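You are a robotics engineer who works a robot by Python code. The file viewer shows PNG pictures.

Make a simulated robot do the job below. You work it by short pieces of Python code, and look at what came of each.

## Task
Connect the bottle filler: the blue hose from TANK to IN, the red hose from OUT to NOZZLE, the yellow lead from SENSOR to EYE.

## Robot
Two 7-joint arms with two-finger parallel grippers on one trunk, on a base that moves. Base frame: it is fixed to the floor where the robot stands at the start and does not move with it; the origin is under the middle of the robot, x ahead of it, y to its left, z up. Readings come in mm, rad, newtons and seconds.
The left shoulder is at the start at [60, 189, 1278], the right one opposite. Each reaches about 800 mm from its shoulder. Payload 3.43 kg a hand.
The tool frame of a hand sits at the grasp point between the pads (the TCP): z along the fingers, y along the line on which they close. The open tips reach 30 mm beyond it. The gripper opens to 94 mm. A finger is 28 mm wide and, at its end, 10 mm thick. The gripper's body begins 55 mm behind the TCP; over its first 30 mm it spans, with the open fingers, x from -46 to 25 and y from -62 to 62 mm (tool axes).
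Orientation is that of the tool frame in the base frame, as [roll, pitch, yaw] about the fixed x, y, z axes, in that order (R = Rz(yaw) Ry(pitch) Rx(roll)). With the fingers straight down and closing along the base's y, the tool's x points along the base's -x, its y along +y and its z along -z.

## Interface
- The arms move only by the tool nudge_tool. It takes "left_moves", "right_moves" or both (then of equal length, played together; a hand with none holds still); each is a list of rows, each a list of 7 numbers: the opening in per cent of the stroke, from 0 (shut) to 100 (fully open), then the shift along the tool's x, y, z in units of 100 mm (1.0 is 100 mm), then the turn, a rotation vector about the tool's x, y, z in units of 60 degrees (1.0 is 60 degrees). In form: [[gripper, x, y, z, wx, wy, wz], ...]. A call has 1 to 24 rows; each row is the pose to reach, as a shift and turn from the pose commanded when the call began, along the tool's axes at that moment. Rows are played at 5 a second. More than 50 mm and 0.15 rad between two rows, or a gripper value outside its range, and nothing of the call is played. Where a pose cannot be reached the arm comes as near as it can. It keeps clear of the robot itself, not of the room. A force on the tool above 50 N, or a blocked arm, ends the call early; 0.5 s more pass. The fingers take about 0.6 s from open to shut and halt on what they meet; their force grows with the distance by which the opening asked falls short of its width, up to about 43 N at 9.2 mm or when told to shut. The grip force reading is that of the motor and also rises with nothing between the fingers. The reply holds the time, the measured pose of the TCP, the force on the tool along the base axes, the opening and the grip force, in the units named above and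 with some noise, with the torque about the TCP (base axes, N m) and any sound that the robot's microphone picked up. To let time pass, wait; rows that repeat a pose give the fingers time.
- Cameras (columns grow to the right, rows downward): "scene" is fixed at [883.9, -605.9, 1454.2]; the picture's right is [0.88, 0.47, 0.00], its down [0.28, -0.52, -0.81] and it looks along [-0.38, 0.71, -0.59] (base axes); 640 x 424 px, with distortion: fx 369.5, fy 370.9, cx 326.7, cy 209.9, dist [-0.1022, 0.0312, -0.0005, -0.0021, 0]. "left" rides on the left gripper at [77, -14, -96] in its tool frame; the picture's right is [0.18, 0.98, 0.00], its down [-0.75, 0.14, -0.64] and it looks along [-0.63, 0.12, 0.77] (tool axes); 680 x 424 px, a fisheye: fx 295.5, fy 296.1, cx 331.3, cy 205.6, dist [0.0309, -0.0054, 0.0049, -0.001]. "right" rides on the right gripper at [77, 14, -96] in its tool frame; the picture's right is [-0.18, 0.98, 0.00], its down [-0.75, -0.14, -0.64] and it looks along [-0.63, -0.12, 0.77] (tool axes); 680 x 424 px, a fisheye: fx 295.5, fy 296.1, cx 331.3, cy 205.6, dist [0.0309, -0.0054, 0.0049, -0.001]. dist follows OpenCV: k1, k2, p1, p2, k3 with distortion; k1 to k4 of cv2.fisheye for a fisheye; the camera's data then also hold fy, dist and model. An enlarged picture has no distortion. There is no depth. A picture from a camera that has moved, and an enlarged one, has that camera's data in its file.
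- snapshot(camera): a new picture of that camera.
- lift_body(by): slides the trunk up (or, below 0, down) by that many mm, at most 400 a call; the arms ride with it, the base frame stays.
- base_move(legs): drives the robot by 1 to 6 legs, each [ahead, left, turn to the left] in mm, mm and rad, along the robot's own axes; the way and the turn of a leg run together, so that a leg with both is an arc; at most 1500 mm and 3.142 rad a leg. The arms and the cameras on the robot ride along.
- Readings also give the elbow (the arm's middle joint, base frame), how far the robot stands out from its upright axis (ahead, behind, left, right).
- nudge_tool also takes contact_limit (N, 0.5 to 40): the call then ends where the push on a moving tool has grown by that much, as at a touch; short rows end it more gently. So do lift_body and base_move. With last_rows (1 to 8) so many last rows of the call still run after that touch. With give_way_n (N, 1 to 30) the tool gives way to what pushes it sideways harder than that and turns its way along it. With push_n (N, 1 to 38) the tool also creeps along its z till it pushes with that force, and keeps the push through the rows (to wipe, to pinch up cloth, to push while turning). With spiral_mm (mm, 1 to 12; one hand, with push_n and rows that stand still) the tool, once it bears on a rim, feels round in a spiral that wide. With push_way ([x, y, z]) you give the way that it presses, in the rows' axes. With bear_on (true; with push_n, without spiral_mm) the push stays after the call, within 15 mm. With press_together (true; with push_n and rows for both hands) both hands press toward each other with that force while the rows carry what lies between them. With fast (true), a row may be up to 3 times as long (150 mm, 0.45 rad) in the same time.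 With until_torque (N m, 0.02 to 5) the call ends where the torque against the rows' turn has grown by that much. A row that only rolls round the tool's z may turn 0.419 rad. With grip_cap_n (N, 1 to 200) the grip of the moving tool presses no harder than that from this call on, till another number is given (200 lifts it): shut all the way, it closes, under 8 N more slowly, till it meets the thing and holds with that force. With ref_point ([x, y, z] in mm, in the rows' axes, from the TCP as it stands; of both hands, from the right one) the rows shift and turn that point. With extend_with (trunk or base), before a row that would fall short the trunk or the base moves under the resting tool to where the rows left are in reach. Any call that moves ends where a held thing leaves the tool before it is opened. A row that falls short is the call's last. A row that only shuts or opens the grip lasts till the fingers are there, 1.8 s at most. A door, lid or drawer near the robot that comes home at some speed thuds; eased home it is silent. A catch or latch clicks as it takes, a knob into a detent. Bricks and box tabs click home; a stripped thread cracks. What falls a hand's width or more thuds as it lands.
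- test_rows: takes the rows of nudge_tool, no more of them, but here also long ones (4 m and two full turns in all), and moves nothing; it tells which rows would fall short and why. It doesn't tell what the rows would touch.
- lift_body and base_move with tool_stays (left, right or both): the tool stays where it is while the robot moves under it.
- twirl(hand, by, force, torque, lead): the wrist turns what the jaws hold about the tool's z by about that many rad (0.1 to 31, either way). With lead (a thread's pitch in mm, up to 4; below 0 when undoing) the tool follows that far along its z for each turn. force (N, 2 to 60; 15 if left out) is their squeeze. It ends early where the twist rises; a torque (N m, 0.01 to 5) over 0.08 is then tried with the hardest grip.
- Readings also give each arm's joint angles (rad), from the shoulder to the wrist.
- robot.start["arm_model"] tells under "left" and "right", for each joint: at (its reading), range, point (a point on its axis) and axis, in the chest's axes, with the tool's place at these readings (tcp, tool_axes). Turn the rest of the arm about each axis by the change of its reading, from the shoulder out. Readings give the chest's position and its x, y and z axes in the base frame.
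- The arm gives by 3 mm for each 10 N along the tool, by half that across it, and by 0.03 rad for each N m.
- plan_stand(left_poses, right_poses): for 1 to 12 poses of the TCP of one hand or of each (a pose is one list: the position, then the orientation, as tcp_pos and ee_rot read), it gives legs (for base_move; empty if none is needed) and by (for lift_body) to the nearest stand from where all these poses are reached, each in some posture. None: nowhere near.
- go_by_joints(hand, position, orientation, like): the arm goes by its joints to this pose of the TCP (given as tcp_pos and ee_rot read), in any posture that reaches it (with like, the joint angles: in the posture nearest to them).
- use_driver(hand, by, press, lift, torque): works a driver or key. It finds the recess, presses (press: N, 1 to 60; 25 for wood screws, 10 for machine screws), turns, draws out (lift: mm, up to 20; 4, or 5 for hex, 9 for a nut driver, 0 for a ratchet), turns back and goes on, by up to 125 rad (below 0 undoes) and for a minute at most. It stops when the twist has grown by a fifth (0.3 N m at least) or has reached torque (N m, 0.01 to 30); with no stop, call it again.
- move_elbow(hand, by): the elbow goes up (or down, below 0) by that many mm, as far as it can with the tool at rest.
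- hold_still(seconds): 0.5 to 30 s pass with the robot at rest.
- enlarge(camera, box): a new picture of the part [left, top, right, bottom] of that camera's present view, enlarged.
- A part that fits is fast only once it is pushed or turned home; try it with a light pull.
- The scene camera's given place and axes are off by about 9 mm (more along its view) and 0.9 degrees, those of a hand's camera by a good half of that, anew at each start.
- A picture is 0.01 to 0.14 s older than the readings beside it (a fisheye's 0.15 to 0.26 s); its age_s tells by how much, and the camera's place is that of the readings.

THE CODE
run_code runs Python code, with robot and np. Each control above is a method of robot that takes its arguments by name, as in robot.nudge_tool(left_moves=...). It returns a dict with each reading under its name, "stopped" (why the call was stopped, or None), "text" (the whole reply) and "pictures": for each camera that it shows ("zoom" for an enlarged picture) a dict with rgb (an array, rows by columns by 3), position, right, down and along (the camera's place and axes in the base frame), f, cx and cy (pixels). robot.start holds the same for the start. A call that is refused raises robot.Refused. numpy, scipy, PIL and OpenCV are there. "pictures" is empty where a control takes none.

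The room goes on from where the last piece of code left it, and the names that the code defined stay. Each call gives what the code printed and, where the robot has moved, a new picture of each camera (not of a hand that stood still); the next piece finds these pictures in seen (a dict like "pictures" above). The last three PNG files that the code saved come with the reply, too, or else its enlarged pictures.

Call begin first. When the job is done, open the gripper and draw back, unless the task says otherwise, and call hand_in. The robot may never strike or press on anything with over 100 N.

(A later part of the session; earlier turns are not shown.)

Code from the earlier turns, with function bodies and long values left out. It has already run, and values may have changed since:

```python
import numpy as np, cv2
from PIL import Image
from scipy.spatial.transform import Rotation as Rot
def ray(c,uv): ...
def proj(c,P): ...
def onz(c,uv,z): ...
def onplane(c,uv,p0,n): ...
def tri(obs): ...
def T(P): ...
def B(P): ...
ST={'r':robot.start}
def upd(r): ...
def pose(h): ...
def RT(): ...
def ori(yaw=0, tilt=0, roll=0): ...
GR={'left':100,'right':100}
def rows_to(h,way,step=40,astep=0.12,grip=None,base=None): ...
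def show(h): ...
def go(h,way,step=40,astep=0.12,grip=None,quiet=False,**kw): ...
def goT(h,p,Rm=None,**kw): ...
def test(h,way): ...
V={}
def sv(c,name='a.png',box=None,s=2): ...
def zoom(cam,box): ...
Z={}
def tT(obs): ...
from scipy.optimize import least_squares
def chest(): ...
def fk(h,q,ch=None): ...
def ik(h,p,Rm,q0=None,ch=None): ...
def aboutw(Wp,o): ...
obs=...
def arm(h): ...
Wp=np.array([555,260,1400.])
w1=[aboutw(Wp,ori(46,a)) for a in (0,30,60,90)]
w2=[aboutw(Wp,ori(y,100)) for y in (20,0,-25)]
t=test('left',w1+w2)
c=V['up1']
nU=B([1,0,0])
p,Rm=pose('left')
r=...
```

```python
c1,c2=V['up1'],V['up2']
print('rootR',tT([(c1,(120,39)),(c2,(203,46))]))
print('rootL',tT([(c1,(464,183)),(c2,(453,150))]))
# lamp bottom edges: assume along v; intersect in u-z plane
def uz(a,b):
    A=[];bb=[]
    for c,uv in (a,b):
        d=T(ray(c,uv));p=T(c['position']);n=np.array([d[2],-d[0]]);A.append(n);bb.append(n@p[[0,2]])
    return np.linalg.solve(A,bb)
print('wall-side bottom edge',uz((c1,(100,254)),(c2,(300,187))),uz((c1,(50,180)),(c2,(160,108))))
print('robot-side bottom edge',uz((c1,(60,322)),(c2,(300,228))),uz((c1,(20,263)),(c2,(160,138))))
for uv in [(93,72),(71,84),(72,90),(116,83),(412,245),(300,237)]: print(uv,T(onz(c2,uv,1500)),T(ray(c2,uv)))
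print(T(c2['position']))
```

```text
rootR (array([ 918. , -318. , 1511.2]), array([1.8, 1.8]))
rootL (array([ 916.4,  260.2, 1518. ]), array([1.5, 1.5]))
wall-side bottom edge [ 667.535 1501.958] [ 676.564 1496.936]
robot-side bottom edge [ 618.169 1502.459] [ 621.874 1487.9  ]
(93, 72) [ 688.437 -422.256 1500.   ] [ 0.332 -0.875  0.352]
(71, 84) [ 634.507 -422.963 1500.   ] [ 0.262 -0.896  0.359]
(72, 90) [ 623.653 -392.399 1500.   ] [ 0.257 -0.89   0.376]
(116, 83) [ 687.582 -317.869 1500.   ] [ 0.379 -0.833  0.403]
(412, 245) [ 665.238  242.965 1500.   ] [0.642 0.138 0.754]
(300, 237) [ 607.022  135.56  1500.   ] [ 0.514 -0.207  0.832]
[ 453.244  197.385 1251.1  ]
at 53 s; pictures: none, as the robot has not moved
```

```python
def boxd(P,lo,hi):
    lo=np.array(lo,float);hi=np.array(hi,float)
    d=np.maximum(lo-P,P-hi);return np.linalg.norm(np.maximum(d,0),axis=1)+np.minimum(d.max(1),0)
def segd2(P2,a,b):
    a=np.array(a,float);b=np.array(b,float);t=np.clip(((P2-a)@(b-a))/((b-a)@(b-a)),0,1);return np.linalg.norm(P2-a-t[:,None]*(b-a),axis=1)
def trid(P2,V3):
    d=np.min([segd2(P2,V3[i],V3[(i+1)%3]) for i in range(3)],0)
    s=np.array([(V3[(i+1)%3][0]-V3[i][0])*(P2[:,1]-V3[i][1])-(V3[(i+1)%3][1]-V3[i][1])*(P2[:,0]-V3[i][0]) for i in range(3)])
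    return np.where((s>0).all(0)|(s<0).all(0),0,d)
OB=dict(lamp=([612,-430,1492],[690,400,1525]),brR=([680,-330,1500],[920,-306,1530]),brL=([680,248,1500],[920,272,1530]),
 wall=([915,-2000,0],[1200,2000,3000]),noz=([739,-28,800],[860,76,896]),fill=([730,92,800],[880,260,926]),tank=([724,274,800],[860,362,1020]),
 eye=([765,-5,890],[805,30,935]),neck=([760,20,890],[835,65,1030]),bottle=([594,274,800],[624,306,892]),amber=([505,-310,800],[555,-260,880]),green=([650,-470,800],[712,-410,880]))
SG=dict(lo=(438,805),top=(584,1066),v=(-195,222),sup=[(-112,611),(139,611)])
def obst(P):
    o={k:boxd(P,*v) for k,v in OB.items()}
    dv=np.maximum(0,np.maximum(SG['v'][0]-P[:,1],P[:,1]-SG['v'][1]))
    o['sign']=np.hypot(segd2(P[:,[0,2]],SG['lo'],SG['top']),dv)-2
    o['support']=np.min([np.hypot(trid(P[:,[0,2]],[SG['lo'],(u,805),(555,1012)]),P[:,1]-v) for v,u in SG['sup']],0)-2
    return o
def grid(xs,ys,zs): return np.array([[x,y,z] for x in xs for y in ys for z in zs],float)
def handpts(h,op):
    s=-1 if h=='left' else 1
    return {'fing':grid([-14,14],[-op/2-10,-op/2,op/2,op/2+10],[30,10])
     ,'fing2':grid([-14,14],[-op/2-15,op/2+15],[0,-25,-55]),'body':grid([-22,0,25],[-62,-30,0,30,62],[-55,-75,-100]),'box':grid([-46],[-28,0,28],[-55,-80,-105]),
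     'cam':grid([72,88,104],[s*14-15,s*14,s*14+15],[-88,-105,-124])}
def clear(h,p,Rm,q,op=None,ch=None):
    op=GR[h]*0.94 if op is None else op
    res={}
    def add(n,P,rad):
        for k,d in obst(T(P)).items(): res[(n,k)]=min(res.get((n,k),1e9),float(d.min()-rad))
    for n,P in handpts(h,op).items(): add(n,p+P@Rm.T,0)
    pts=fk(h,q,ch)[2];ln=lambda a,b:a+np.linspace(0,1,10)[:,None]*(b-a)
    add('upper',ln(pts[1],pts[2]),55);add('upper',ln(pts[2],pts[3]),55);add('elbow',ln(pts[3],pts[4]),52);add('fore',ln(pts[4],pts[5]),42);add('wrist',ln(p-205*Rm[:,2],p-135*Rm[:,2]),38)
    return res
def check(h,way,op=None,ch=None,q=None,start=None,n=4,verbose=True):
    pa,Ra=pose(h) if start is None else start;q=np.array(ST['r'][h+'_joint angles']) if q is None else q;tot={};emax=0
    for pb,Rb in way:
        if Rb is None: Rb=Ra
        rv=Rot.from_matrix(Ra.T@Rb).as_rotvec();m=max(1,int(np.ceil(max(np.linalg.norm(pb-pa)/25,np.linalg.norm(rv)/0.15))))
        for i in range(1,m+1):
            p=pa+(pb-pa)*i/m;Rr=Ra@Rot.from_rotvec(rv*i/m).as_matrix();q,e=ik(h,p,Rr,q,ch);emax=max(emax,e)
            for k,d in clear(h,p,Rr,q,op,ch).items(): tot[k]=min(tot.get(k,1e9),d)
        pa,Ra=pb,Rb
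    s=sorted(tot.items(),key=lambda x:x[1])
    if verbose: print(' check',h,'ikerr %.1f'%emax,[(a+'/'+b,round(d)) for (a,b),d in s[:n]],'q',q.round(2))
    return s[0][1],emax
def safe(h,way,margin=8,op=None,**kw):
    d,e=check(h,way,op=op)
    if d<margin or e>2: raise RuntimeError('not safe: %.0f %.1f'%(d,e))
    r=go(h,way,**kw)
    if 'leant' in r['text'] or 'out of reach' in r['text'] or (r['stopped'] and 'contact_limit' not in kw): print(r['text']);raise RuntimeError('stopped')
    return r
Wp=T(pose('left')[0]-205*pose('left')[1][:,2]);print(Wp)
Wq=Wp+[0,0,50]
safe('left',[aboutw(Wq,ori(y,100)) for y in (0,20)]+[aboutw(Wq,ori(46,90))],astep=0.13)
safe('left',[aboutw(Wq,ori(46,a)) for a in (60,30,0)]+[aboutw(Wq,ori(0,0))],astep=0.13)
arm('left');arm('right')
```

```text
[ 351.714  260.511 1307.848]
 check left ikerr 0.0 [('fing/lamp', 84), ('fing2/lamp', 99), ('fing/brL', 129), ('box/lamp', 135)] q [ 0.8   0.24  0.36  2.05  0.02 -1.09 -0.01]
left t=56.2 T [ 492.6  409.2 1359.5] z [ 0.697  0.717 -0.001] x [ 0.002 -0.003 -1.   ] F [ 0.2 -0.1  0.2] open 94.3 ff 0.0 stop None
 check left ikerr 0.0 [('fing/lamp', 155), ('fing2/lamp', 159), ('fing/sign', 160), ('body/lamp', 170)] q [ 0.8   0.29  0.28  2.11 -0.    0.47 -0.79]
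left t=58.9 T [ 414.6  320.8 1174.8] z [ 0.3    0.318 -0.899] x [-0.625 -0.646 -0.438] F [-1.1  0.3 -0.2] open 94.3 ff 0.1 stop None
clock: 58.9
left_tcp_pos: [279.9, 443.3, 1174.8]
left_ee_rot: [3.136, 0.453, -1.991]
left_force: [-1.1, -0.1, -0.2]
left_wrist_torque: [0.0, -0.02, -0.04]
left_opening: 94.3
left_finger_force: 0.1
left_joint angles: [0.796, 0.344, 0.19, 2.18, 0.466, -0.03, -0.449]
left_elbow: [178.1, 230.2, 1593.3]
left hand out of reach, approached as far as the arm can: row 11 (row 11: the arm can't take that pose from this posture; short by 5.0 mm and 0.035 rad)
right_tcp_pos: [467.5, -109.5, 1178.7]
right_ee_rot: [-3.138, -0.018, -2.791]
right_force: [-1.0, -0.3, 0.5]
right_wrist_torque: [0.02, 0.01, 0.05]
right_opening: 93.9
right_finger_force: 0.1
right_joint angles: [-0.283, 0.016, 0.557, 2.026, 0.003, 0.559, 0.262]
right_elbow: [332.6, -210.1, 1597.1]
left joints allow a turn about the tool's z of: [3.142, -5.76]
trunk travel left (down, up): [-888.0, 102.0]
robot x, y, heading: [118.2, -111.4, 0.332]
stands out: [396.0, 263.0, 534.0, 269.0]
chest position: [116.9, -115.3, 1324.5]
chest axes: [[0.9445, 0.3285, -0.0009], [-0.3285, 0.9445, -0.0009], [0.0005, 0.0011, 1.0]]
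stops so far: 5
Traceback (most recent call last):
  File "code28", line 57, in <module>
    safe('left',[aboutw(Wq,ori(46,a)) for a in (60,30,0)]+[aboutw(Wq,ori(0,0))],astep=0.13)
    ~~~~^^^^^^^^^^^^^^^^^^^^^^^^^^^^^^^^^^^^^^^^^^^^^^^^^^^^^^^^^^^^^^^^^^^^^^^^^^^^^^^^^^^
  File "code28", line 52, in safe
    if 'leant' in r['text'] or 'out of reach' in r['text'] or (r['stopped'] and 'contact_limit' not in kw): print(r['text']);raise RuntimeError('stopped')
                                                                                                                             ^^^^^^^^^^^^^^^^^^^^^^^^^^^^^
RuntimeError: stopped
at 59 s; pictures: scene, left
```

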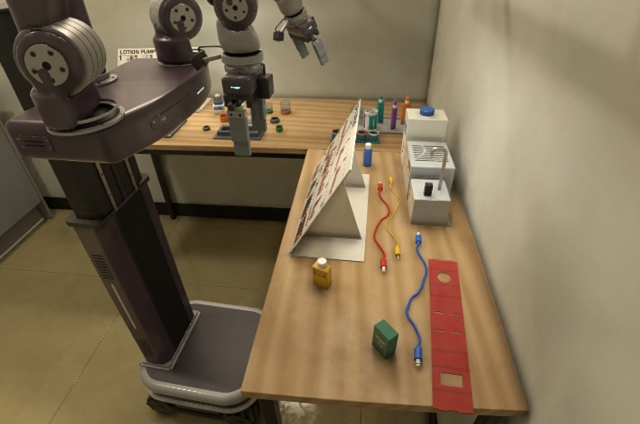

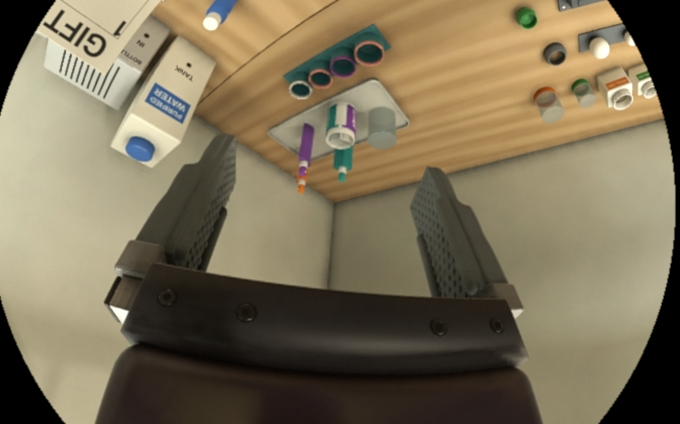

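```python
def gj(h,p,Rm,like=None):
    kw={} if like is None else dict(like=[float(x) for x in like])
    r=upd(robot.go_by_joints(hand=h,position=[float(x) for x in p],orientation=[float(x) for x in Rot.from_matrix(Rm).as_euler('xyz')],**kw));show(h);return r
q,e=ik('left',B([400,300,1190]),ori(),[0.8,0.3,0.2,2.1,0,0.55,-0.8]);print(q,e)
gj('left',B([400,300,1190]),ori(),q)
arm('left');print(ST['r']['chest position'])
```

```text
[ 0.788  0.425  0.139  1.906 -0.     0.671 -0.773] 0.0019833557926123976
left t=60.3 T [ 401.3  300.5 1191. ] z [ 0.002 -0.006 -1.   ] x [-1.    -0.002 -0.002] F [ 1.4  0.3 -0.3] open 94.3 ff 0.1 stop None
left q [ 0.791  0.48   0.014  1.981  0.009  0.667 -0.78 ]
[[132.0, 38.0, 1325.0], [184.0, 89.0, 1466.0], [259.0, 164.0, 1589.0], [317.0, 220.0, 1543.0], [398.0, 300.0, 1398.0]]
[117.0, -115.1, 1324.5]
at 60 s; pictures: scene, left
```

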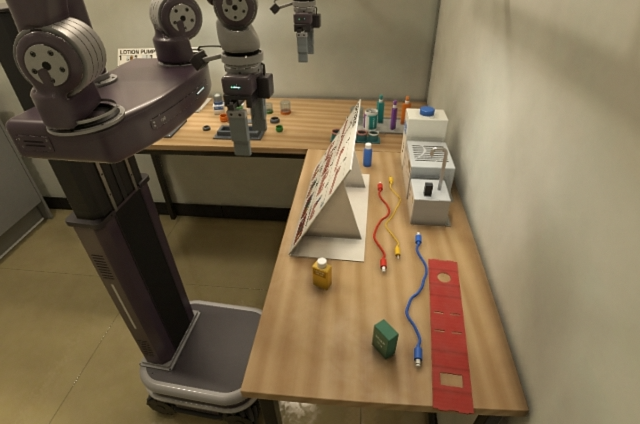

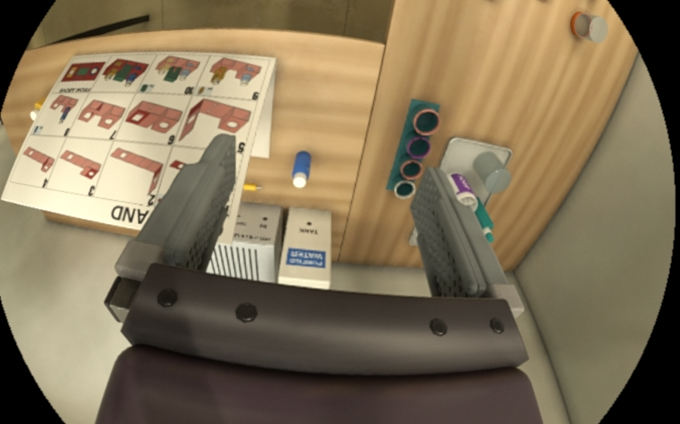

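```python
def snap(h):
    r=upd(robot.hold_still(seconds=0.5))
    r=robot.snapshot(camera=h);c=r['pictures'][h]
    if h+'_tcp_pos' in r: upd(r)
    return c
CAL={'left':[],'right':[]}
poses=[([400,120,1130],(0,0,0)),([400,160,1080],(-45,0,0)),([440,200,1120],(-80,0,0)),([380,60,1050],(0,20,0)),([420,20,1130],(40,0,0)),([440,-20,1130],(75,0,0)),([400,60,1150],(0,-15,0)),([380,80,1080],(0,10,20)),([380,40,1080],(0,10,-15))]
for P,o in poses:
    w=[(B(P),ori(*o))]
    try:
        t=test('left',w)
        if 'short' in t: print(P,o,t);continue
        safe('left',w,margin=15,astep=0.14,quiet=True)
    except RuntimeError as e: print(P,o,e);continue
    CAL['left'].append(snap('left'))
def mosaic(cs,name='m.png',cols=3,s=0.6):
    ims=[cv2.resize(c['rgb'],None,fx=s,fy=s,interpolation=cv2.INTER_AREA) for c in cs]
    while len(ims)%cols: ims.append(np.zeros_like(ims[0]))
    Image.fromarray(np.vstack([np.hstack(ims[i:i+cols]) for i in range(0,len(ims),cols)])).save(name)
mosaic(CAL['left']);show('left');arm('left')
```

```text
check left ikerr 0.0 [('fing/sign', 163), ('fing/support', 167), ('fing2/sign', 178), ('box/sign', 180)] q [ 0.31  0.39  0.18  2.3   0.    0.27 -0.3 ]
 check left ikerr 0.0 [('fing/sign', 107), ('fing2/sign', 119), ('fing/support', 119), ('fing2/support', 132)] q [ 0.45  0.53  0.26  2.19  0.    0.16 -1.22]
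 check left ikerr 0.0 [('fing/sign', 84), ('fing2/sign', 95), ('fing/support', 108), ('fing2/support', 125)] q [ 0.5   0.54  0.16  2.04  0.    0.41 -1.88]
[380, 60, 1050] (0, 20, 0) left hand would fall short: row 3 (row 3: joint 2, 7 at its end (1 is at the shoulder); short by 6.0 mm and 0.052 rad; another posture of the arm reaches the last pose; with extend_with the robot looks for a place from which the rows are in reach)
 check left ikerr 0.0 [('fing/sign', 87), ('fing2/sign', 98), ('fing/support', 110), ('fing2/support', 132)] q [-0.04  0.38  0.22  2.25  0.    0.3   0.75]
 check left ikerr 0.0 [('fing/sign', 89), ('fing2/sign', 101), ('fing/support', 124), ('body/sign', 141)] q [-0.16  0.41  0.23  2.14  0.    0.36  1.49]
 check left ikerr 0.0 [('fing/sign', 94), ('fing2/sign', 106), ('fing/support', 132), ('body/sign', 143)] q [ 0.09  0.39  0.21  2.11 -0.03  0.68 -0.05]
 check left ikerr 0.0 [('fing/sign', 144), ('fing2/sign', 162), ('fing/support', 163), ('box/sign', 174)] q [-0.1  -0.31  1.39  1.79 -1.23  0.38  1.27]
 check left ikerr 0.0 [('fing/sign', 146), ('fing/support', 155), ('fing2/sign', 164), ('fing2/support', 169)] q [ 0.27  0.01  1.01  2.   -1.6  -0.3   1.39]
left t=80.3 T [ 379.3   40.7 1079.6] z [ 0.175 -0.25  -0.952] x [-0.984 -0.043 -0.17 ] F [0.1 0.5 0.4] open 94.3 ff 0.2 stop None
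left q [ 0.262 -0.007  1.018  2.012 -1.587 -0.29   1.379]
[[132.0, 36.0, 1326.0], [131.0, 36.0, 1485.0], [279.0, 73.0, 1540.0], [322.0, 84.0, 1458.0], [343.0, 90.0, 1275.0]]
at 80 s; pictures: scene, left, m.png
```

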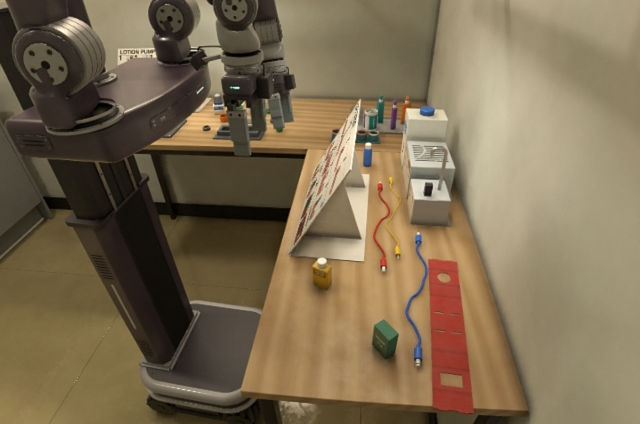

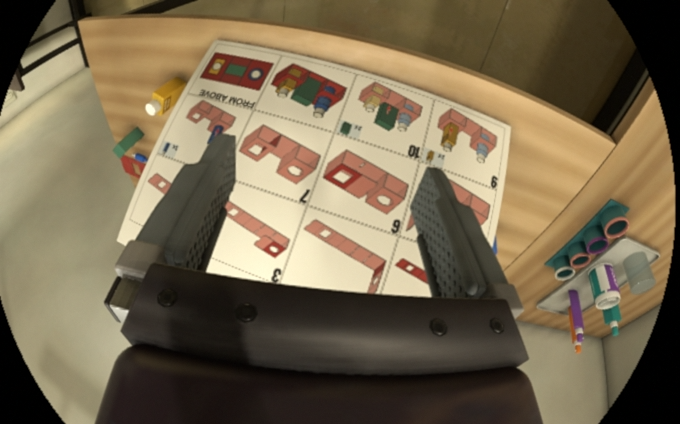

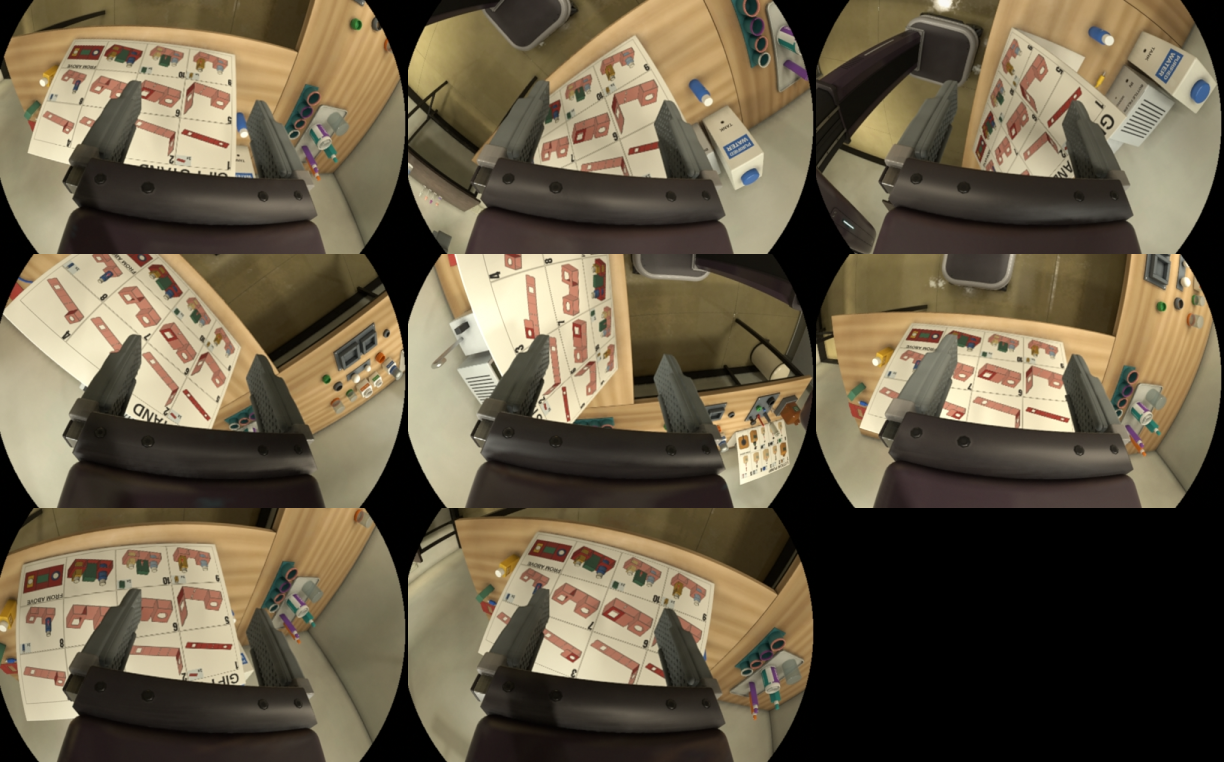

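```python
safe('left',[(B([380,200,1150]),ori(0,10,-15))],margin=15)
q,e=ik('left',B([400,300,1190]),ori(),[0.8,0.3,0.2,2.1,0,0.55,-0.8])
gj('left',B([400,300,1190]),ori(),q);arm('left')
poses=[([420,-150,1130],(0,0,0)),([400,-160,1080],(45,0,0)),([440,-180,1120],(80,0,0)),([420,-60,1130],(20,0,0)),([420,-20,1130],(-40,0,0)),([440,0,1130],(-75,0,0)),([400,-60,1150],(0,-15,0)),([400,-60,1080],(0,-5,-10))]
for P,o in poses:
    w=[(B(P),ori(*o))]
    try:
        t=test('right',w)
        if 'short' in t: print(P,o,t);continue
        safe('right',w,margin=15,astep=0.14,quiet=True)
    except RuntimeError as e: print(P,o,e);continue
    CAL['right'].append(snap('right'))
mosaic(CAL['right']);show('right');arm('right')
```

```text
check left ikerr 0.0 [('fing/sign', 152), ('fing/support', 155), ('fing2/sign', 169), ('fing2/support', 171)] q [ 0.81  0.29  0.36  2.1  -2.51 -0.54  1.8 ]
left t=82.2 T [ 382.   201.9 1148.9] z [ 0.167 -0.257 -0.952] x [-0.986 -0.042 -0.161] F [-0.   0.5  0.9] open 94.3 ff 0.1 stop None
left t=85.1 T [ 400.4  301.2 1190.4] z [ 0.004 -0.001 -1.   ] x [-1.     0.    -0.004] F [1.1 0.3 0.6] open 94.3 ff 0.1 stop None
left q [ 0.789  0.482  0.019  1.983  0.003  0.656 -0.78 ]
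[[131.0, 39.0, 1326.0], [184.0, 90.0, 1466.0], [260.0, 165.0, 1589.0], [318.0, 221.0, 1542.0], [398.0, 300.0, 1396.0]]
 check right ikerr 0.0 [('fing/sign', 146), ('fing/support', 148), ('fing2/sign', 160), ('box/sign', 166)] q [-0.59  0.26  0.63  1.74 -0.    0.52  0.57]
 check right ikerr 0.0 [('fing/sign', 107), ('fing2/sign', 119), ('fing/support', 133), ('body/sign', 140)] q [-0.6   0.31  0.72  1.76  0.    0.35 -0.2 ]
 check right ikerr 0.0 [('fing/sign', 84), ('fing2/sign', 95), ('fing/support', 114), ('body/sign', 130)] q [-0.49  0.28  0.64  1.72  0.    0.5  -0.92]
 check right ikerr 0.0 [('fing/sign', 87), ('fing2/sign', 97), ('fing/support', 110), ('fing2/support', 132)] q [-0.78  0.42  0.54  1.53 -0.    0.64  0.41]
 check right ikerr 0.0 [('fing/sign', 116), ('fing2/sign', 128), ('fing/support', 141), ('body/sign', 158)] q [-0.84  0.52  0.49  1.42  0.    0.71  1.53]
 check right ikerr 0.0 [('fing/sign', 89), ('fing2/sign', 101), ('body/sign', 141), ('fing/support', 152)] q [-0.84  0.61  0.44  1.31  0.    0.78  2.13]
 check right ikerr 0.0 [('fing/sign', 94), ('fing2/sign', 105), ('body/sign', 142), ('box/sign', 155)] q [-0.72  0.47  0.5   1.44  0.21  0.94  0.57]
 check right ikerr 0.0 [('fing/sign', 136), ('box/sign', 143), ('fing/support', 145), ('fing2/sign', 147)] q [-0.84  0.6   0.56  1.39 -0.08  0.78  0.89]
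right t=102.4 T [ 401.2  -58.1 1081.7] z [-0.09  -0.173 -0.981] x [-0.996  0.021  0.088] F [-0.5  0.7 -0.2] open 93.9 ff 0.0 stop None
right q [-0.838  0.602  0.548  1.401 -0.073  0.78   0.894]
[[127.0, -339.0, 1326.0], [188.0, -272.0, 1456.0], [296.0, -156.0, 1489.0], [348.0, -99.0, 1437.0], [418.0, -24.0, 1284.0]]
at 102 s; pictures: scene, right, left, m.png
```

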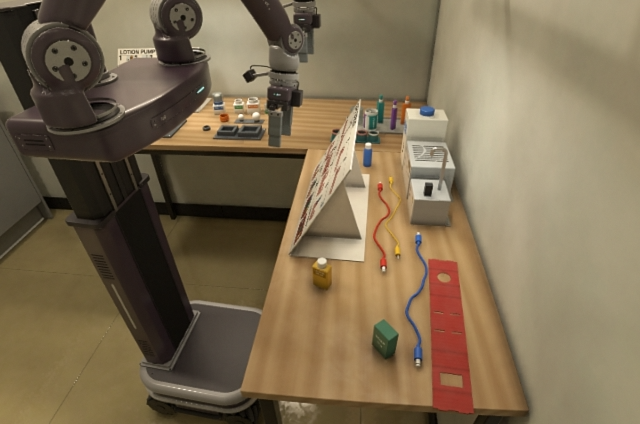

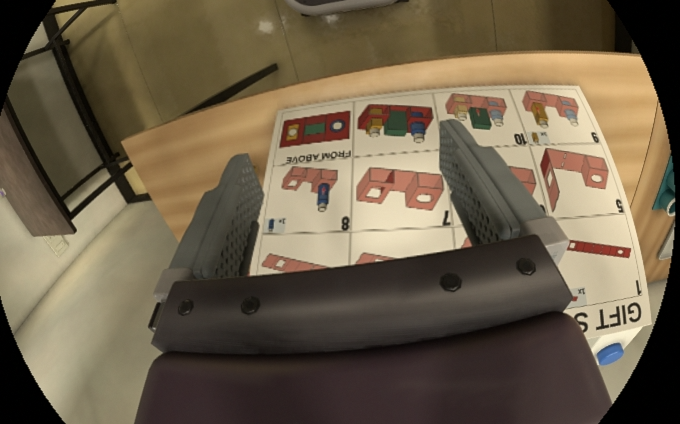

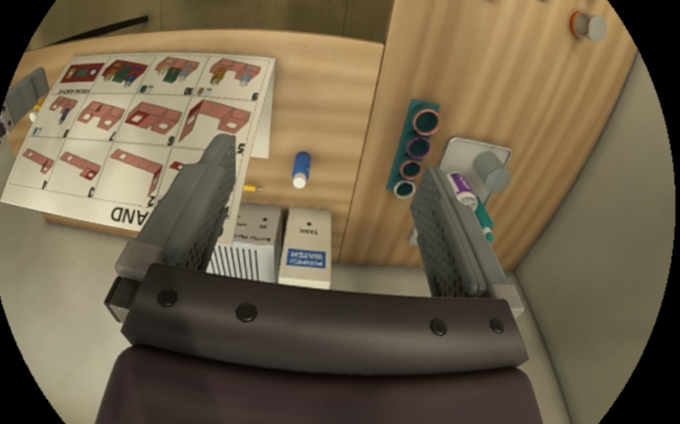

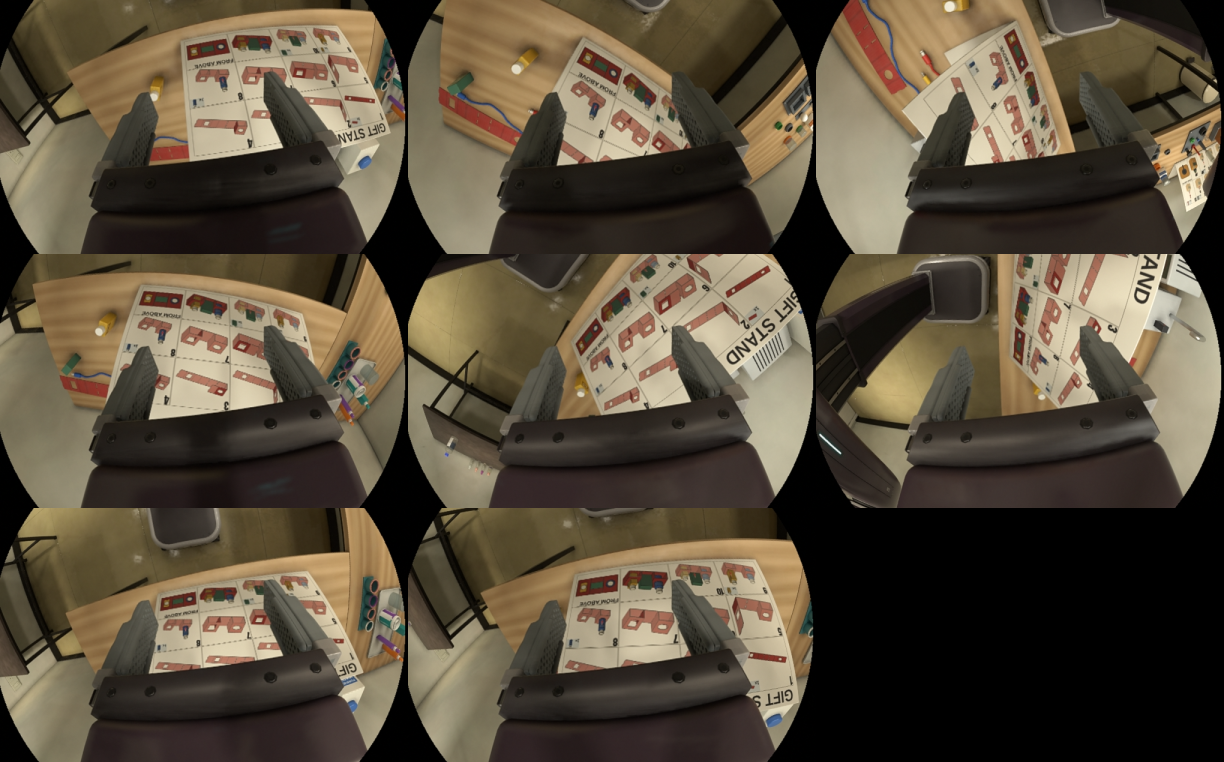

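```python
MNT={'left':np.zeros(6),'right':np.zeros(6)}
def corr(c,m):
    # m: shift (mm) and turn (rad) in the camera's own axes
    Rc=np.stack([c['right'],c['down'],c['along']],1).astype(float)
    U,_,Vt=np.linalg.svd(Rc);Rc=U@Vt
    d=dict(c);d['position']=np.array(c['position'])+Rc@m[:3];R2=Rc@Rot.from_rotvec(m[3:]).as_matrix()
    d['right'],d['down'],d['along']=R2.T;return d
def warp(c,o,e1,e2,W,H,res):
    X,Y=np.meshgrid(np.arange(W),np.arange(H));P=o+res*(X.reshape(-1,1)*e1+Y.reshape(-1,1)*e2)
    uv=proj(c,P).reshape(H,W,2).astype(np.float32)
    return cv2.remap(c['rgb'],uv[...,0],uv[...,1],cv2.INTER_CUBIC),uv
GM={}
m=np.full((424,680),255,np.uint8)
cv2.fillPoly(m,[np.array([[95,424],[100,290],[115,245],[175,165],[215,128],[242,130],[242,200],[215,268],[412,288],[405,205],[425,160],[445,162],[480,205],[530,290],[550,424]])],0)
GM['left']=m.copy();m[:]=255
cv2.fillPoly(m,[np.array([[128,424],[145,300],[160,262],[200,190],[235,147],[255,150],[270,195],[256,268],[462,240],[435,170],[436,114],[465,116],[505,155],[570,230],[615,424]])],0)
GM['right']=m.copy()
yy,xx=np.mgrid[:424,:680]
for h in GM: GM[h][np.hypot(xx-331,yy-205)>325]=0
o=B([584,222,1066]);e1=B([0,-1,0]);e2=B([438-584,0,805-1066]);e2/=np.linalg.norm(e2);res=0.6;W,H=695,500
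views=[(h,c) for h in CAL for c in CAL[h]]
def prep():
    out=[]
    for h,c in views:
        im,uv=warp(corr(c,MNT[h]),o,e1,e2,W,H,res)
        mk=cv2.remap(GM[h],uv[...,0],uv[...,1],cv2.INTER_NEAREST);mk=cv2.erode(mk,np.ones((9,9)))
        out.append((cv2.cvtColor(im,cv2.COLOR_RGB2GRAY),uv,mk))
    return out
def matches(PP,srch,hw=22):
    M=[]
    for i in range(len(PP)):
        g,uv,mk=PP[i];mk2=cv2.erode(mk,np.ones((2*hw,2*hw)),borderValue=0)
        pts=cv2.goodFeaturesToTrack(cv2.GaussianBlur(g,(0,0),2),30,0.05,30,mask=mk2,blockSize=15)
        if pts is None: continue
        for j in range(len(PP)):
            if j==i or (j-i)%len(PP) not in (1,2,3,5,8,13): continue
            g2,uv2,mkj=PP[j]
            for x,y in pts.reshape(-1,2).astype(int):
                if min(x,y)<hw+srch or x>=W-hw-srch or y>=H-hw-srch: continue
                cc=cv2.matchTemplate(g2[y-hw-srch:y+hw+srch+1,x-hw-srch:x+hw+srch+1],g[y-hw:y+hw+1,x-hw:x+hw+1],cv2.TM_CCOEFF_NORMED)
                _,mx,_,(a,b)=cv2.minMaxLoc(cc)
                if mx<0.88 or not(0<a<2*srch and 0<b<2*srch): continue
                dx=0.5*(cc[b,a-1]-cc[b,a+1])/(cc[b,a-1]-2*mx+cc[b,a+1]);dy=0.5*(cc[b-1,a]-cc[b+1,a])/(cc[b-1,a]-2*mx+cc[b+1,a])
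                X,Y=x+a-srch+dx,y+b-srch+dy
                if mkj[int(Y)-hw:int(Y)+hw,int(X)-hw:int(X)+hw].min()==0: continue
                M.append((i,j,*uv[y,x],*[cv2.getRectSubPix(np.ascontiguousarray(uv2[...,k]),(1,1),(float(X),float(Y)))[0,0] for k in (0,1)]))
    return np.array(M,float)
PP=prep();M=matches(PP,30);print(M.shape)
I,J=M[:,0].astype(int),M[:,1].astype(int)
c0=dict(views[0][1]);c0.update(right=np.array([1.,0,0]),down=np.array([0,1.,0]),along=np.array([0,0,1.]))
n0=np.cross(e1,e2)
def solveBA(M,x0=None):
    I,J=M[:,0].astype(int),M[:,1].astype(int);d1=ray(c0,M[:,2:4]);d2=ray(c0,M[:,4:6]);N=len(views)
    def f(x):
        Ps=[];Rs=[]
        for k,(h,c) in enumerate(views):
            cc=corr(c,(x[:6] if h=='left' else x[6:12])+x[15+6*k:21+6*k]);Ps.append(cc['position']);Rs.append(np.stack([cc['right'],cc['down'],cc['along']],1))
        Ps=np.array(Ps);Rs=np.array(Rs);n=n0+x[12]*e1+x[13]*e2;p0=o+x[14]*n0
        def bp(K,d):
            D=np.einsum('nij,nj->ni',Rs[K],d);return Ps[K]+D*(((p0-Ps[K])@n)/(D@n))[:,None]
        r=bp(I,d1)-bp(J,d2)
        return np.r_[r@e1/0.5,r@e2/0.5,(x[15:].reshape(-1,6)/[.25,.25,.25,.0007,.0007,.0007]).ravel(),(x[:12].reshape(-1,6)/[5,5,5,.01,.01,.01]).ravel()]
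    s=least_squares(f,np.zeros(15+6*N) if x0 is None else x0,loss='soft_l1',x_scale='jac',max_nfev=25)
    print('rms',np.median(np.abs(s.fun[:2*len(M)]))*0.5,'left',s.x[:6],'right',s.x[6:12],s.x[12:15]);return s
s=solveBA(M);MNT['left'],MNT['right']=s.x[:6],s.x[6:12]
print(np.abs(s.x[15:].reshape(-1,6)).max(0))
```

```text
(1368, 6)
rms 0.0862001693960298 left [ 0.952 -3.752 -1.678  0.007  0.001  0.001] right [-8.465  2.167 -0.075  0.     0.003  0.002] [-0.014  0.013 -6.952]
[1.639 1.613 0.901 0.001 0.002 0.002]
at 102 s; pictures: none, as the robot has not moved
```

```python
o=o-6.95*n0
PP=prep();M=matches(PP,14);print(M.shape)
s=solveBA(M);MNT['left'],MNT['right']=s.x[:6],s.x[6:12]
print(s.x[15:].reshape(-1,6)*[1,1,1,1e3,1e3,1e3])
ZH=dict(a='right',b='right',c='right',d='right',e='right',f='left')
def C(h,c): return corr(c,MNT[h])
for k,ob in obs.items(): print(k,tT([(C(ZH[a],Z[a]),uv) for a,uv in ob]))
print(tT([(C('left',Z['f']),(76,128)),(C('right',V['r1']),(598,167)),(C('right',V['r4']),(616,36))]))
print(tT([(C('right',V[k]),uv) for k,uv in [('r1',(293,218)),('r2',(131,39)),('r3',(79,65)),('r4',(228,73))]]))
```

```text
(1672, 6)
rms 0.07468435233510157 left [ 0.988 -3.668 -2.091  0.008  0.002  0.001] right [-8.455  2.231 -0.435  0.001  0.003  0.002] [-0.014  0.014  0.53 ]
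[[-0.119  0.399 -0.542 -0.787 -1.31  -2.13 ]
 [-0.17  -0.332 -0.72   0.234  0.128 -0.017]
 [ 0.232  0.286  0.251  0.11   0.025  0.536]
 [ 0.867 -0.261  0.113  0.796  0.564  0.678]
 [-0.271 -0.402 -0.088  1.329  0.499 -0.474]
 [-0.715 -0.008  0.799 -0.795 -0.75   0.464]
 [ 0.348 -0.055 -0.084  0.105  0.418  0.172]
 [ 0.058  1.628  0.112 -0.715 -0.229 -0.462]
 [-0.375  1.385 -0.016 -0.497 -0.513  0.003]
 [ 0.905 -0.549  0.43   0.086  0.307 -0.353]
 [-0.077  0.129 -0.26  -0.319  0.792  0.419]
 [ 0.155 -0.04   0.154  0.116 -0.191  0.241]
 [ 0.008 -0.944 -0.279  0.578  0.213 -0.399]
 [-0.174  0.165 -0.392  0.143 -0.528  0.513]
 [ 1.516  0.179  0.118 -0.415  1.717 -0.801]
 [-0.411 -0.153  0.165  0.292 -1.369  0.203]]
TANK (array([726.5, 317. , 852.4]), array([1.3, 1.3]))
IN (array([731.5, 227.4, 851.9]), array([0.6, 1.5, 1. , 1. ]))
SENSOR (array([735. , 172.2, 850.9]), array([1.1, 1.3, 0.8]))
OUT (array([738. , 117.1, 850.3]), array([0.8, 1. , 0.8]))
NOZZLE (array([742.4,  43.1, 849.5]), array([1. , 1.2, 0.6]))
EYE (array([738. , -10.2, 868.7]), array([0.2, 0.2, 0.4]))
fill_top_r (array([741.5,  89.6, 916.5]), array([1.4, 1. , 1.2]))
fill_bot_r (array([742.3,  89.7, 799.8]), array([1.3, 1.4, 0.2]))
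fill_bot_l (array([731.2, 255.9, 806.7]), array([2.2, 2.3, 0.4]))
noz_top_l (array([743.4,  68.5, 885.7]), array([1.7, 1. , 1.4]))
tank_top_l (array([725.2, 358.8, 991.6]), array([1., 1.]))
signbase (array([618.2, 220.3, 803.8]), array([0.8, 1. , 0.8]))
support (array([609.5, 135.9, 801.6]), array([0.9, 1.3, 1.2]))
bottlecap (array([606.4, 286.4, 881.8]), array([1.7, 1.7]))
(array([ 579.5,  216.1, 1060.7]), array([1.1, 3.7, 3.3]))
(array([ 583. , -199.1, 1067.2]), array([0.9, 0.9, 0.8, 0.9]))
at 102 s; pictures: none, as the robot has not moved
```

```python
SG['v']=(-202,220);SG['sup']=[(-116,612),(136,610)]
OB.update(noz=([741,-34,800],[860,70,887]),fill=([731,88,800],[880,258,917]),tank=([724,272,800],[860,362,1012]),bottle=([592,272,800],[621,301,884]))
safe('right',[(B([400,-330,1180]),ori())],margin=15)
r=upd(robot.lift_body(by=-75));print(r['stopped'],r['chest position'])
cp,cR=chest();d=B([230,0,0])
for h in ('left','right'):
    p,Rm=pose(h);print(h,sorted(clear(h,p+d,Rm,ST['r'][h+'_joint angles'],ch=(cp+d,cR)).items(),key=lambda x:x[1])[:3])
```

```text
check right ikerr 0.0 [('fing/sign', 140), ('box/sign', 148), ('fing/support', 150), ('fing2/sign', 151)] q [-0.05 -0.06  0.63  2.03  0.    0.54  0.03]
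right t=104.4 T [ 399.1 -330.9 1177.8] z [ 0.011  0.003 -1.   ] x [-1.    -0.007 -0.011] F [ 0.3 -0.6  0.4] open 93.9 ff 0.1 stop None
None [116.5, -114.6, 1249.7]
left [(('elbow', 'lamp'), 18.079167928142397), (('fore', 'lamp'), 28.055627591059732), (('fing', 'sign'), 42.0298347265639)]
right [(('elbow', 'lamp'), 28.2444001545813), (('fore', 'lamp'), 36.27949147583118), (('fing', 'sign'), 77.11332490891755)]
at 106 s; pictures: scene, right, left
```

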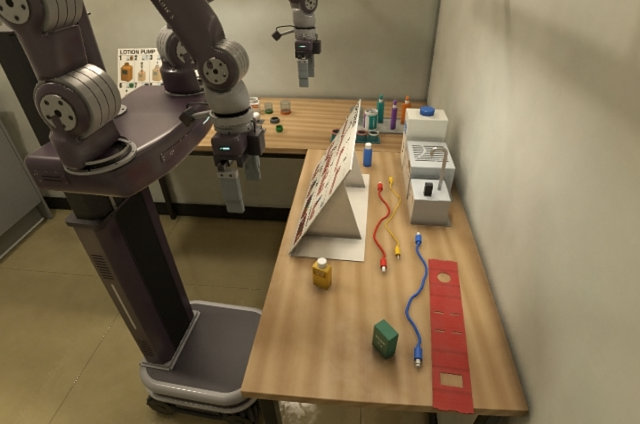

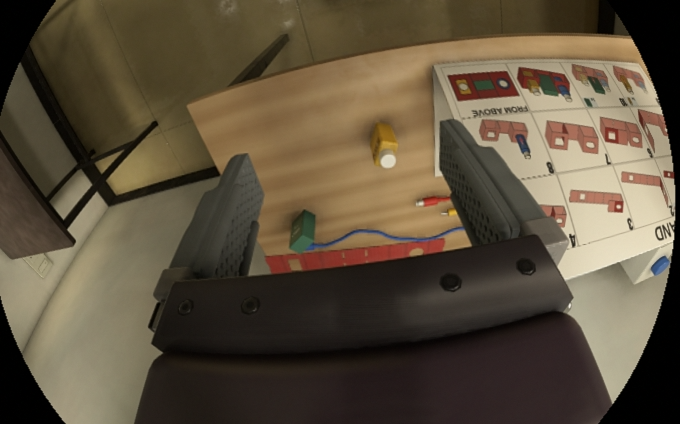

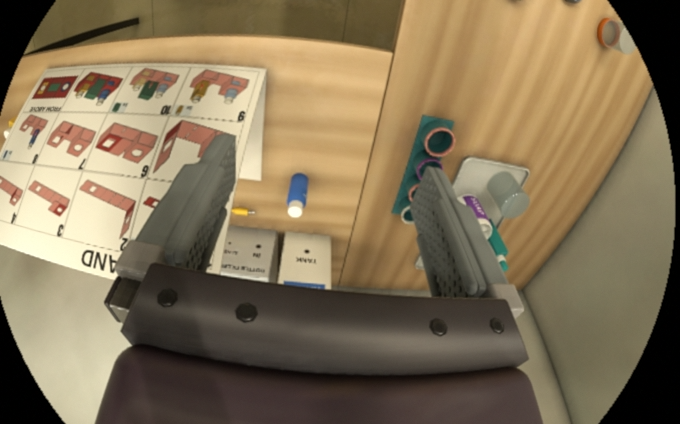

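```python
KP={'bpick':([760,-100,828],(90,20)),'bup':([750,-80,1000],(90,20)),'tank':([697,315,872],(3.3,20)),'IN':([712,227,873],(3.3,0)),'INhi':([680,227,960],(-90,0)),'OUT':([718,117,873],(3.3,0)),'EYE':([726,-10,873],(3.3,0)),'rpick':([645,-150,832],(90,0)),'p2':([660,-180,832],(-90,0)),'view':([670,100,1120],(90,0))}
def evalst(u,v,z,h='left',KP=KP):
    ch=(B([u,v,z]),RT());out=[]
    for k,(P,o_) in KP.items():
        p=B(P);Rm=ori(*o_);sh=np.array([u+59,v+(187 if h=='left' else -190)]);az=np.arctan2(P[1]-sh[1],P[0]-sh[0])
        q0=[az if h=='left' else -az,0.8,0.3,1.4,0,0.6,np.radians(o_[0])-az if h=='left' else az-np.radians(o_[0])]
        q,e=ik(h,p,Rm,q0,ch);s_=sorted([(d,k2) for k2,d in clear(h,p,Rm,q,30,ch).items() if k2[0] in('upper','elbow','fore','wrist')])[0]
        out.append('%s e%.0f q5 %.1f q6 %.2f %s/%s %.0f'%(k,e,q[4],q[5],*s_[1],s_[0]))
    print((u,v,z));print('   '+'\n   '.join(out))
for st in [(230,-150,1250),(270,-150,1250),(270,-150,1200)]: evalst(*st)
```

```text
(230, -150, 1250)
   bpick e0 q5 -0.4 q6 0.89 elbow/sign 62
   bup e0 q5 -0.4 q6 0.92 upper/lamp 80
   tank e0 q5 0.7 q6 0.31 wrist/tank 35
   IN e0 q5 0.0 q6 0.49 wrist/tank 9
   INhi e0 q5 0.0 q6 0.49 wrist/sign 61
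   OUT e0 q5 0.0 q6 0.40 wrist/neck 29
   EYE e0 q5 0.0 q6 0.41 wrist/neck 7
   rpick e0 q5 0.0 q6 0.25 fore/sign 9
   p2 e0 q5 0.0 q6 0.35 fore/sign 21
   view e0 q5 0.0 q6 0.73 elbow/lamp 17
(270, -150, 1250)
   bpick e0 q5 -0.5 q6 0.75 fore/sign 90
   bup e0 q5 -0.4 q6 0.82 upper/lamp 50
   tank e0 q5 0.8 q6 0.31 wrist/tank 35
   IN e0 q5 0.0 q6 0.37 wrist/tank 9
   INhi e0 q5 0.0 q6 0.39 upper/lamp 48
   OUT e0 q5 0.0 q6 0.27 wrist/neck 29
   EYE e0 q5 0.0 q6 0.28 wrist/neck 7
   rpick e0 q5 0.0 q6 0.14 fore/sign 13
   p2 e0 q5 0.0 q6 0.23 fore/sign 25
   view e0 q5 0.0 q6 0.65 elbow/lamp 4
(270, -150, 1200)
   bpick e0 q5 -0.5 q6 0.76 fore/sign 89
   bup e0 q5 -0.4 q6 0.90 upper/lamp 72
   tank e0 q5 0.8 q6 0.32 wrist/tank 35
   IN e0 q5 0.0 q6 0.42 wrist/tank 9
   INhi e0 q5 0.0 q6 0.49 wrist/sign 61
   OUT e0 q5 0.0 q6 0.33 wrist/neck 29
   EYE e0 q5 0.0 q6 0.34 wrist/neck 7
   rpick e0 q5 0.0 q6 0.19 fore/sign 12
   p2 e0 q5 0.0 q6 0.27 fore/sign 24
   view e0 q5 0.0 q6 0.81 elbow/lamp 31
at 106 s; pictures: none, as the robot has not moved
```

```python
r=safe('left',[(B([390,340,1150]),ori())],margin=15)
r=upd(robot.lift_body(by=-30));print(r['stopped'],r['chest position'])
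assert not r['stopped']
r=upd(robot.base_move(legs=[[178,0,0]]));print(r['stopped'],T([*r['robot x, y, heading'][:2],0]),r['robot x, y, heading'])
assert not r['stopped']
safe('right',[(B([690,-300,1040]),ori())],margin=15)
V['o1']=snap('right')
def ortho(c,u0,u1,v0,v1,z,res=1.0,name=None,gridstep=50):
    # picture: up = +u, left = +v
    W=int((v1-v0)/res);H=int((u1-u0)/res)
    im,_=warp(c,B([u1,v1,z]),B([0,-1,0]),B([-1,0,0]),W,H,res);im=im.copy()
    if gridstep:
        for u in range(int(np.ceil(u0/gridstep)*gridstep),int(u1)+1,gridstep):
            y=int(round((u1-u)/res));im[max(0,min(H-1,y)),::4]=(255,255,255);cv2.putText(im,str(u),(2,y-2),0,0.4,(255,255,255),1)
        for v in range(int(np.ceil(v0/gridstep)*gridstep),int(v1)+1,gridstep):
            x=int(round((v1-v)/res));im[::4,max(0,min(W-1,x))]=(255,255,255);cv2.putText(im,str(v),(x+2,12),0,0.4,(255,255,255),1)
    if name: Image.fromarray(im).save(name)
    return im
_=ortho(C('right',V['r2']),400,900,-600,400,808,res=0.8,name='a.png')
_=ortho(C('right',V['o1']),550,900,-580,50,808,res=0.55,name='b.png')
```

```text
check left ikerr 0.0 [('fing/sign', 168), ('fing2/sign', 182), ('box/sign', 192), ('body/sign', 203)] q [ 0.88  0.46  0.03  1.83  0.    0.81 -0.86]
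left t=106.7 T [ 390.4  339.6 1149.3] z [-0.004 -0.003 -1.   ] x [-1.     0.001  0.004] F [-0.6  0.4 -0.2] open 94.3 ff 0.1 stop None
None [115.0, -116.2, 1218.3]
None [ 249.889 -152.568    0.   ] [287.0, -57.9, 0.334]
 check right ikerr 0.0 [('elbow/lamp', 46), ('fore/lamp', 58), ('fing2/sign', 61), ('upper/lamp', 62)] q [-0.13  0.36  0.5   1.66 -0.    0.62  0.11]
right t=110.7 T [ 688.5 -298.  1041.5] z [-0.001 -0.005 -1.   ] x [-1.    -0.003  0.001] F [ 0.4  0.4 -0.8] open 93.9 ff 0.1 stop None
at 111 s; pictures: scene, right, left, a.png, b.png
```

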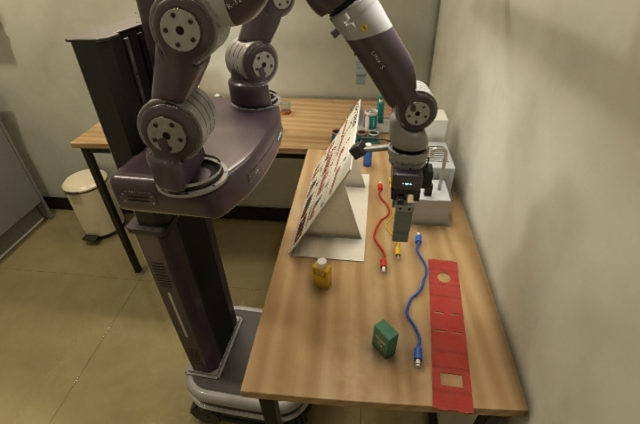

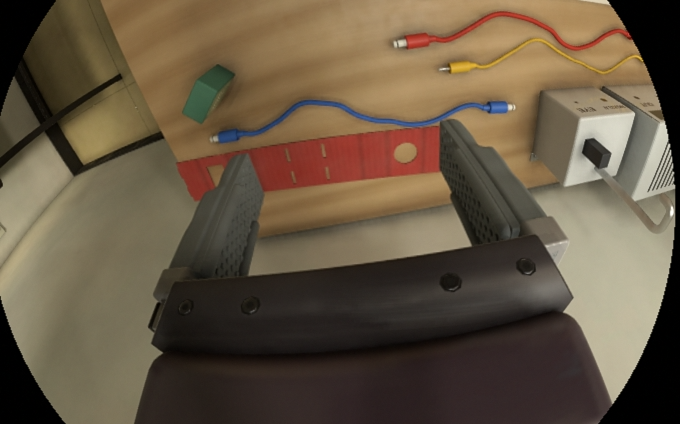

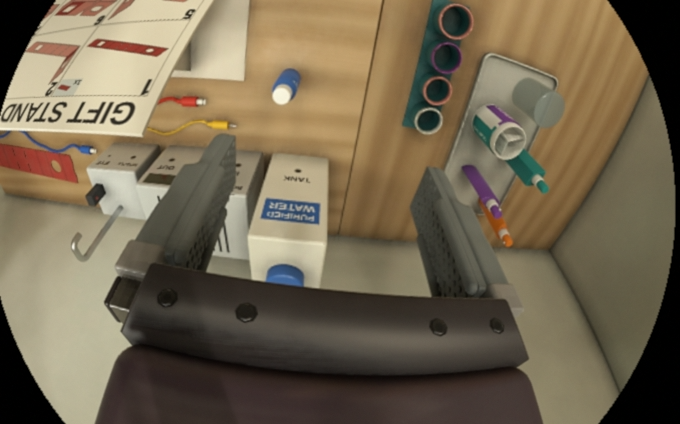

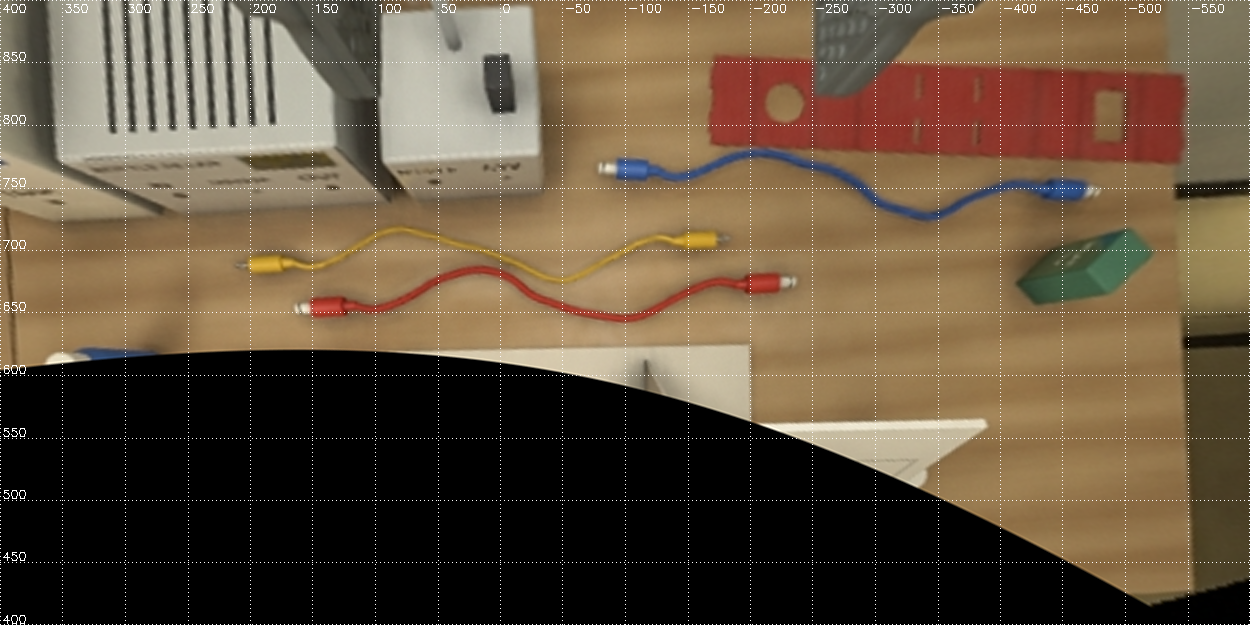

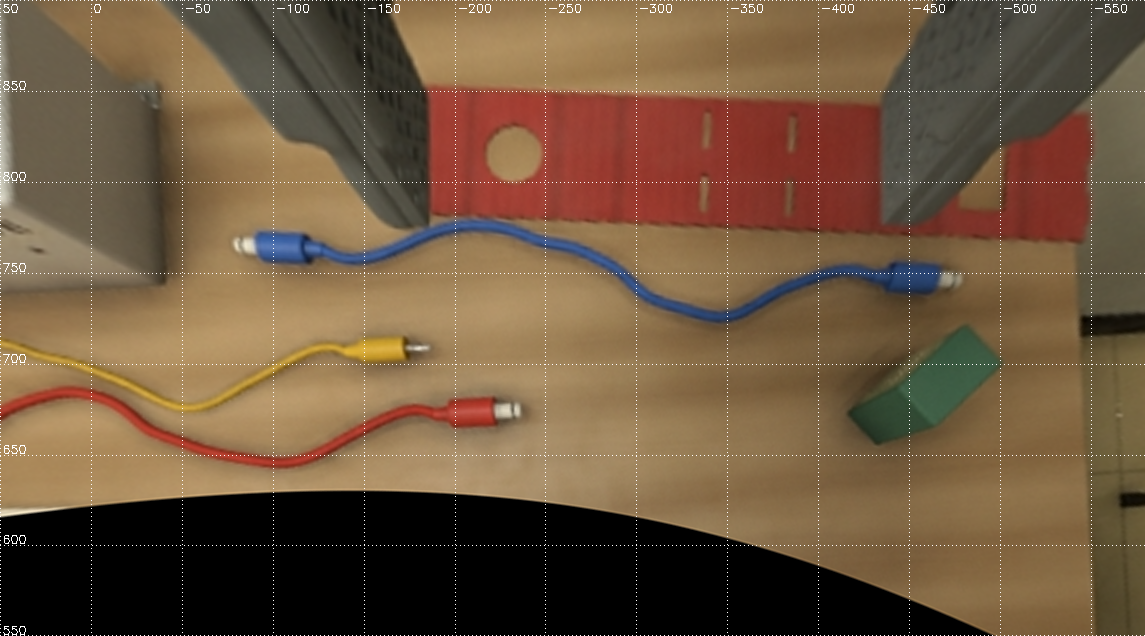

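```python
print('spout',tT([(C('right',V['o1']),(662,229)),(C('left',seen['left']),(80,260)),(C('right',V['r3']),(382,203))]))
print('spout tip',tT([(C('left',seen['left']),(76,235)),(C('right',V['r3']),(380,183)),(C('right',V['r2']),(429,176))]))
print('neck base',tT([(C('right',V['o1']),(599,170)),(C('left',seen['left']),(121,208)),(C('right',V['r3']),(372,152))]))
print('eye',tT([(C('right',V['o1']),(603,160)),(C('left',seen['left']),(92,199)),(C('right',V['r3']),(347,144))]))
safe('right',[(B([690,-290,1000]),ori(-90)),(B([676,-250,900]),ori(-90)),(B([676,-212,890]),ori(-90))],grip=36,op=94,margin=10)
def zat(h,P,half=35):
    c=C(h,robot.snapshot(camera=h)['pictures'][h]) if h!='scene' else robot.snapshot(camera=h)['pictures'][h]
    x,y=proj(c,P);Wd=c['rgb'].shape[1]
    x=np.clip(x,half,Wd-half);y=np.clip(y,half,424-half)
    z=zoom(h,[x-half,y-half,x+half,y+half]);return C(h,z) if h!='scene' else z
upd(robot.hold_still(seconds=0.5))
z=zat('right',B([674,-209,809]),50)
def ortho2(c,Pc,half=30,res=0.1,name='a.png'):
    return ortho(c,Pc[0]-half,Pc[0]+half,Pc[1]-half*1.3,Pc[1]+half*1.3,Pc[2],res=res,name=name,gridstep=10)
_=ortho2(z,[674,-209,809])
```

```text
spout (array([ 810.7,   19.5, 1016.1]), array([2.3, 2.2, 1.8]))
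spout tip (array([ 787.6,   18.3, 1004.3]), array([8.9, 3.7, 5.4]))
neck base (array([819.5,  21.7, 892.6]), array([1.1, 1. , 1.7]))
eye (array([784.5, -11.3, 919.3]), array([0.8, 0.9, 1.2]))
 check right ikerr 0.0 [('elbow/lamp', 47), ('wrist/sign', 53), ('fore/sign', 53), ('cam/sign', 54)] q [-0.36  0.73  0.62  1.45 -0.    0.34  1.91]
right t=115.2 T [ 677.4 -210.9  888.2] z [-0.01  -0.005 -1.   ] x [ 0.005  1.    -0.005] F [-0.   0.5 -0.3] open 34.5 ff 0.1 stop None
at 116 s; pictures: scene, right, a.png
```

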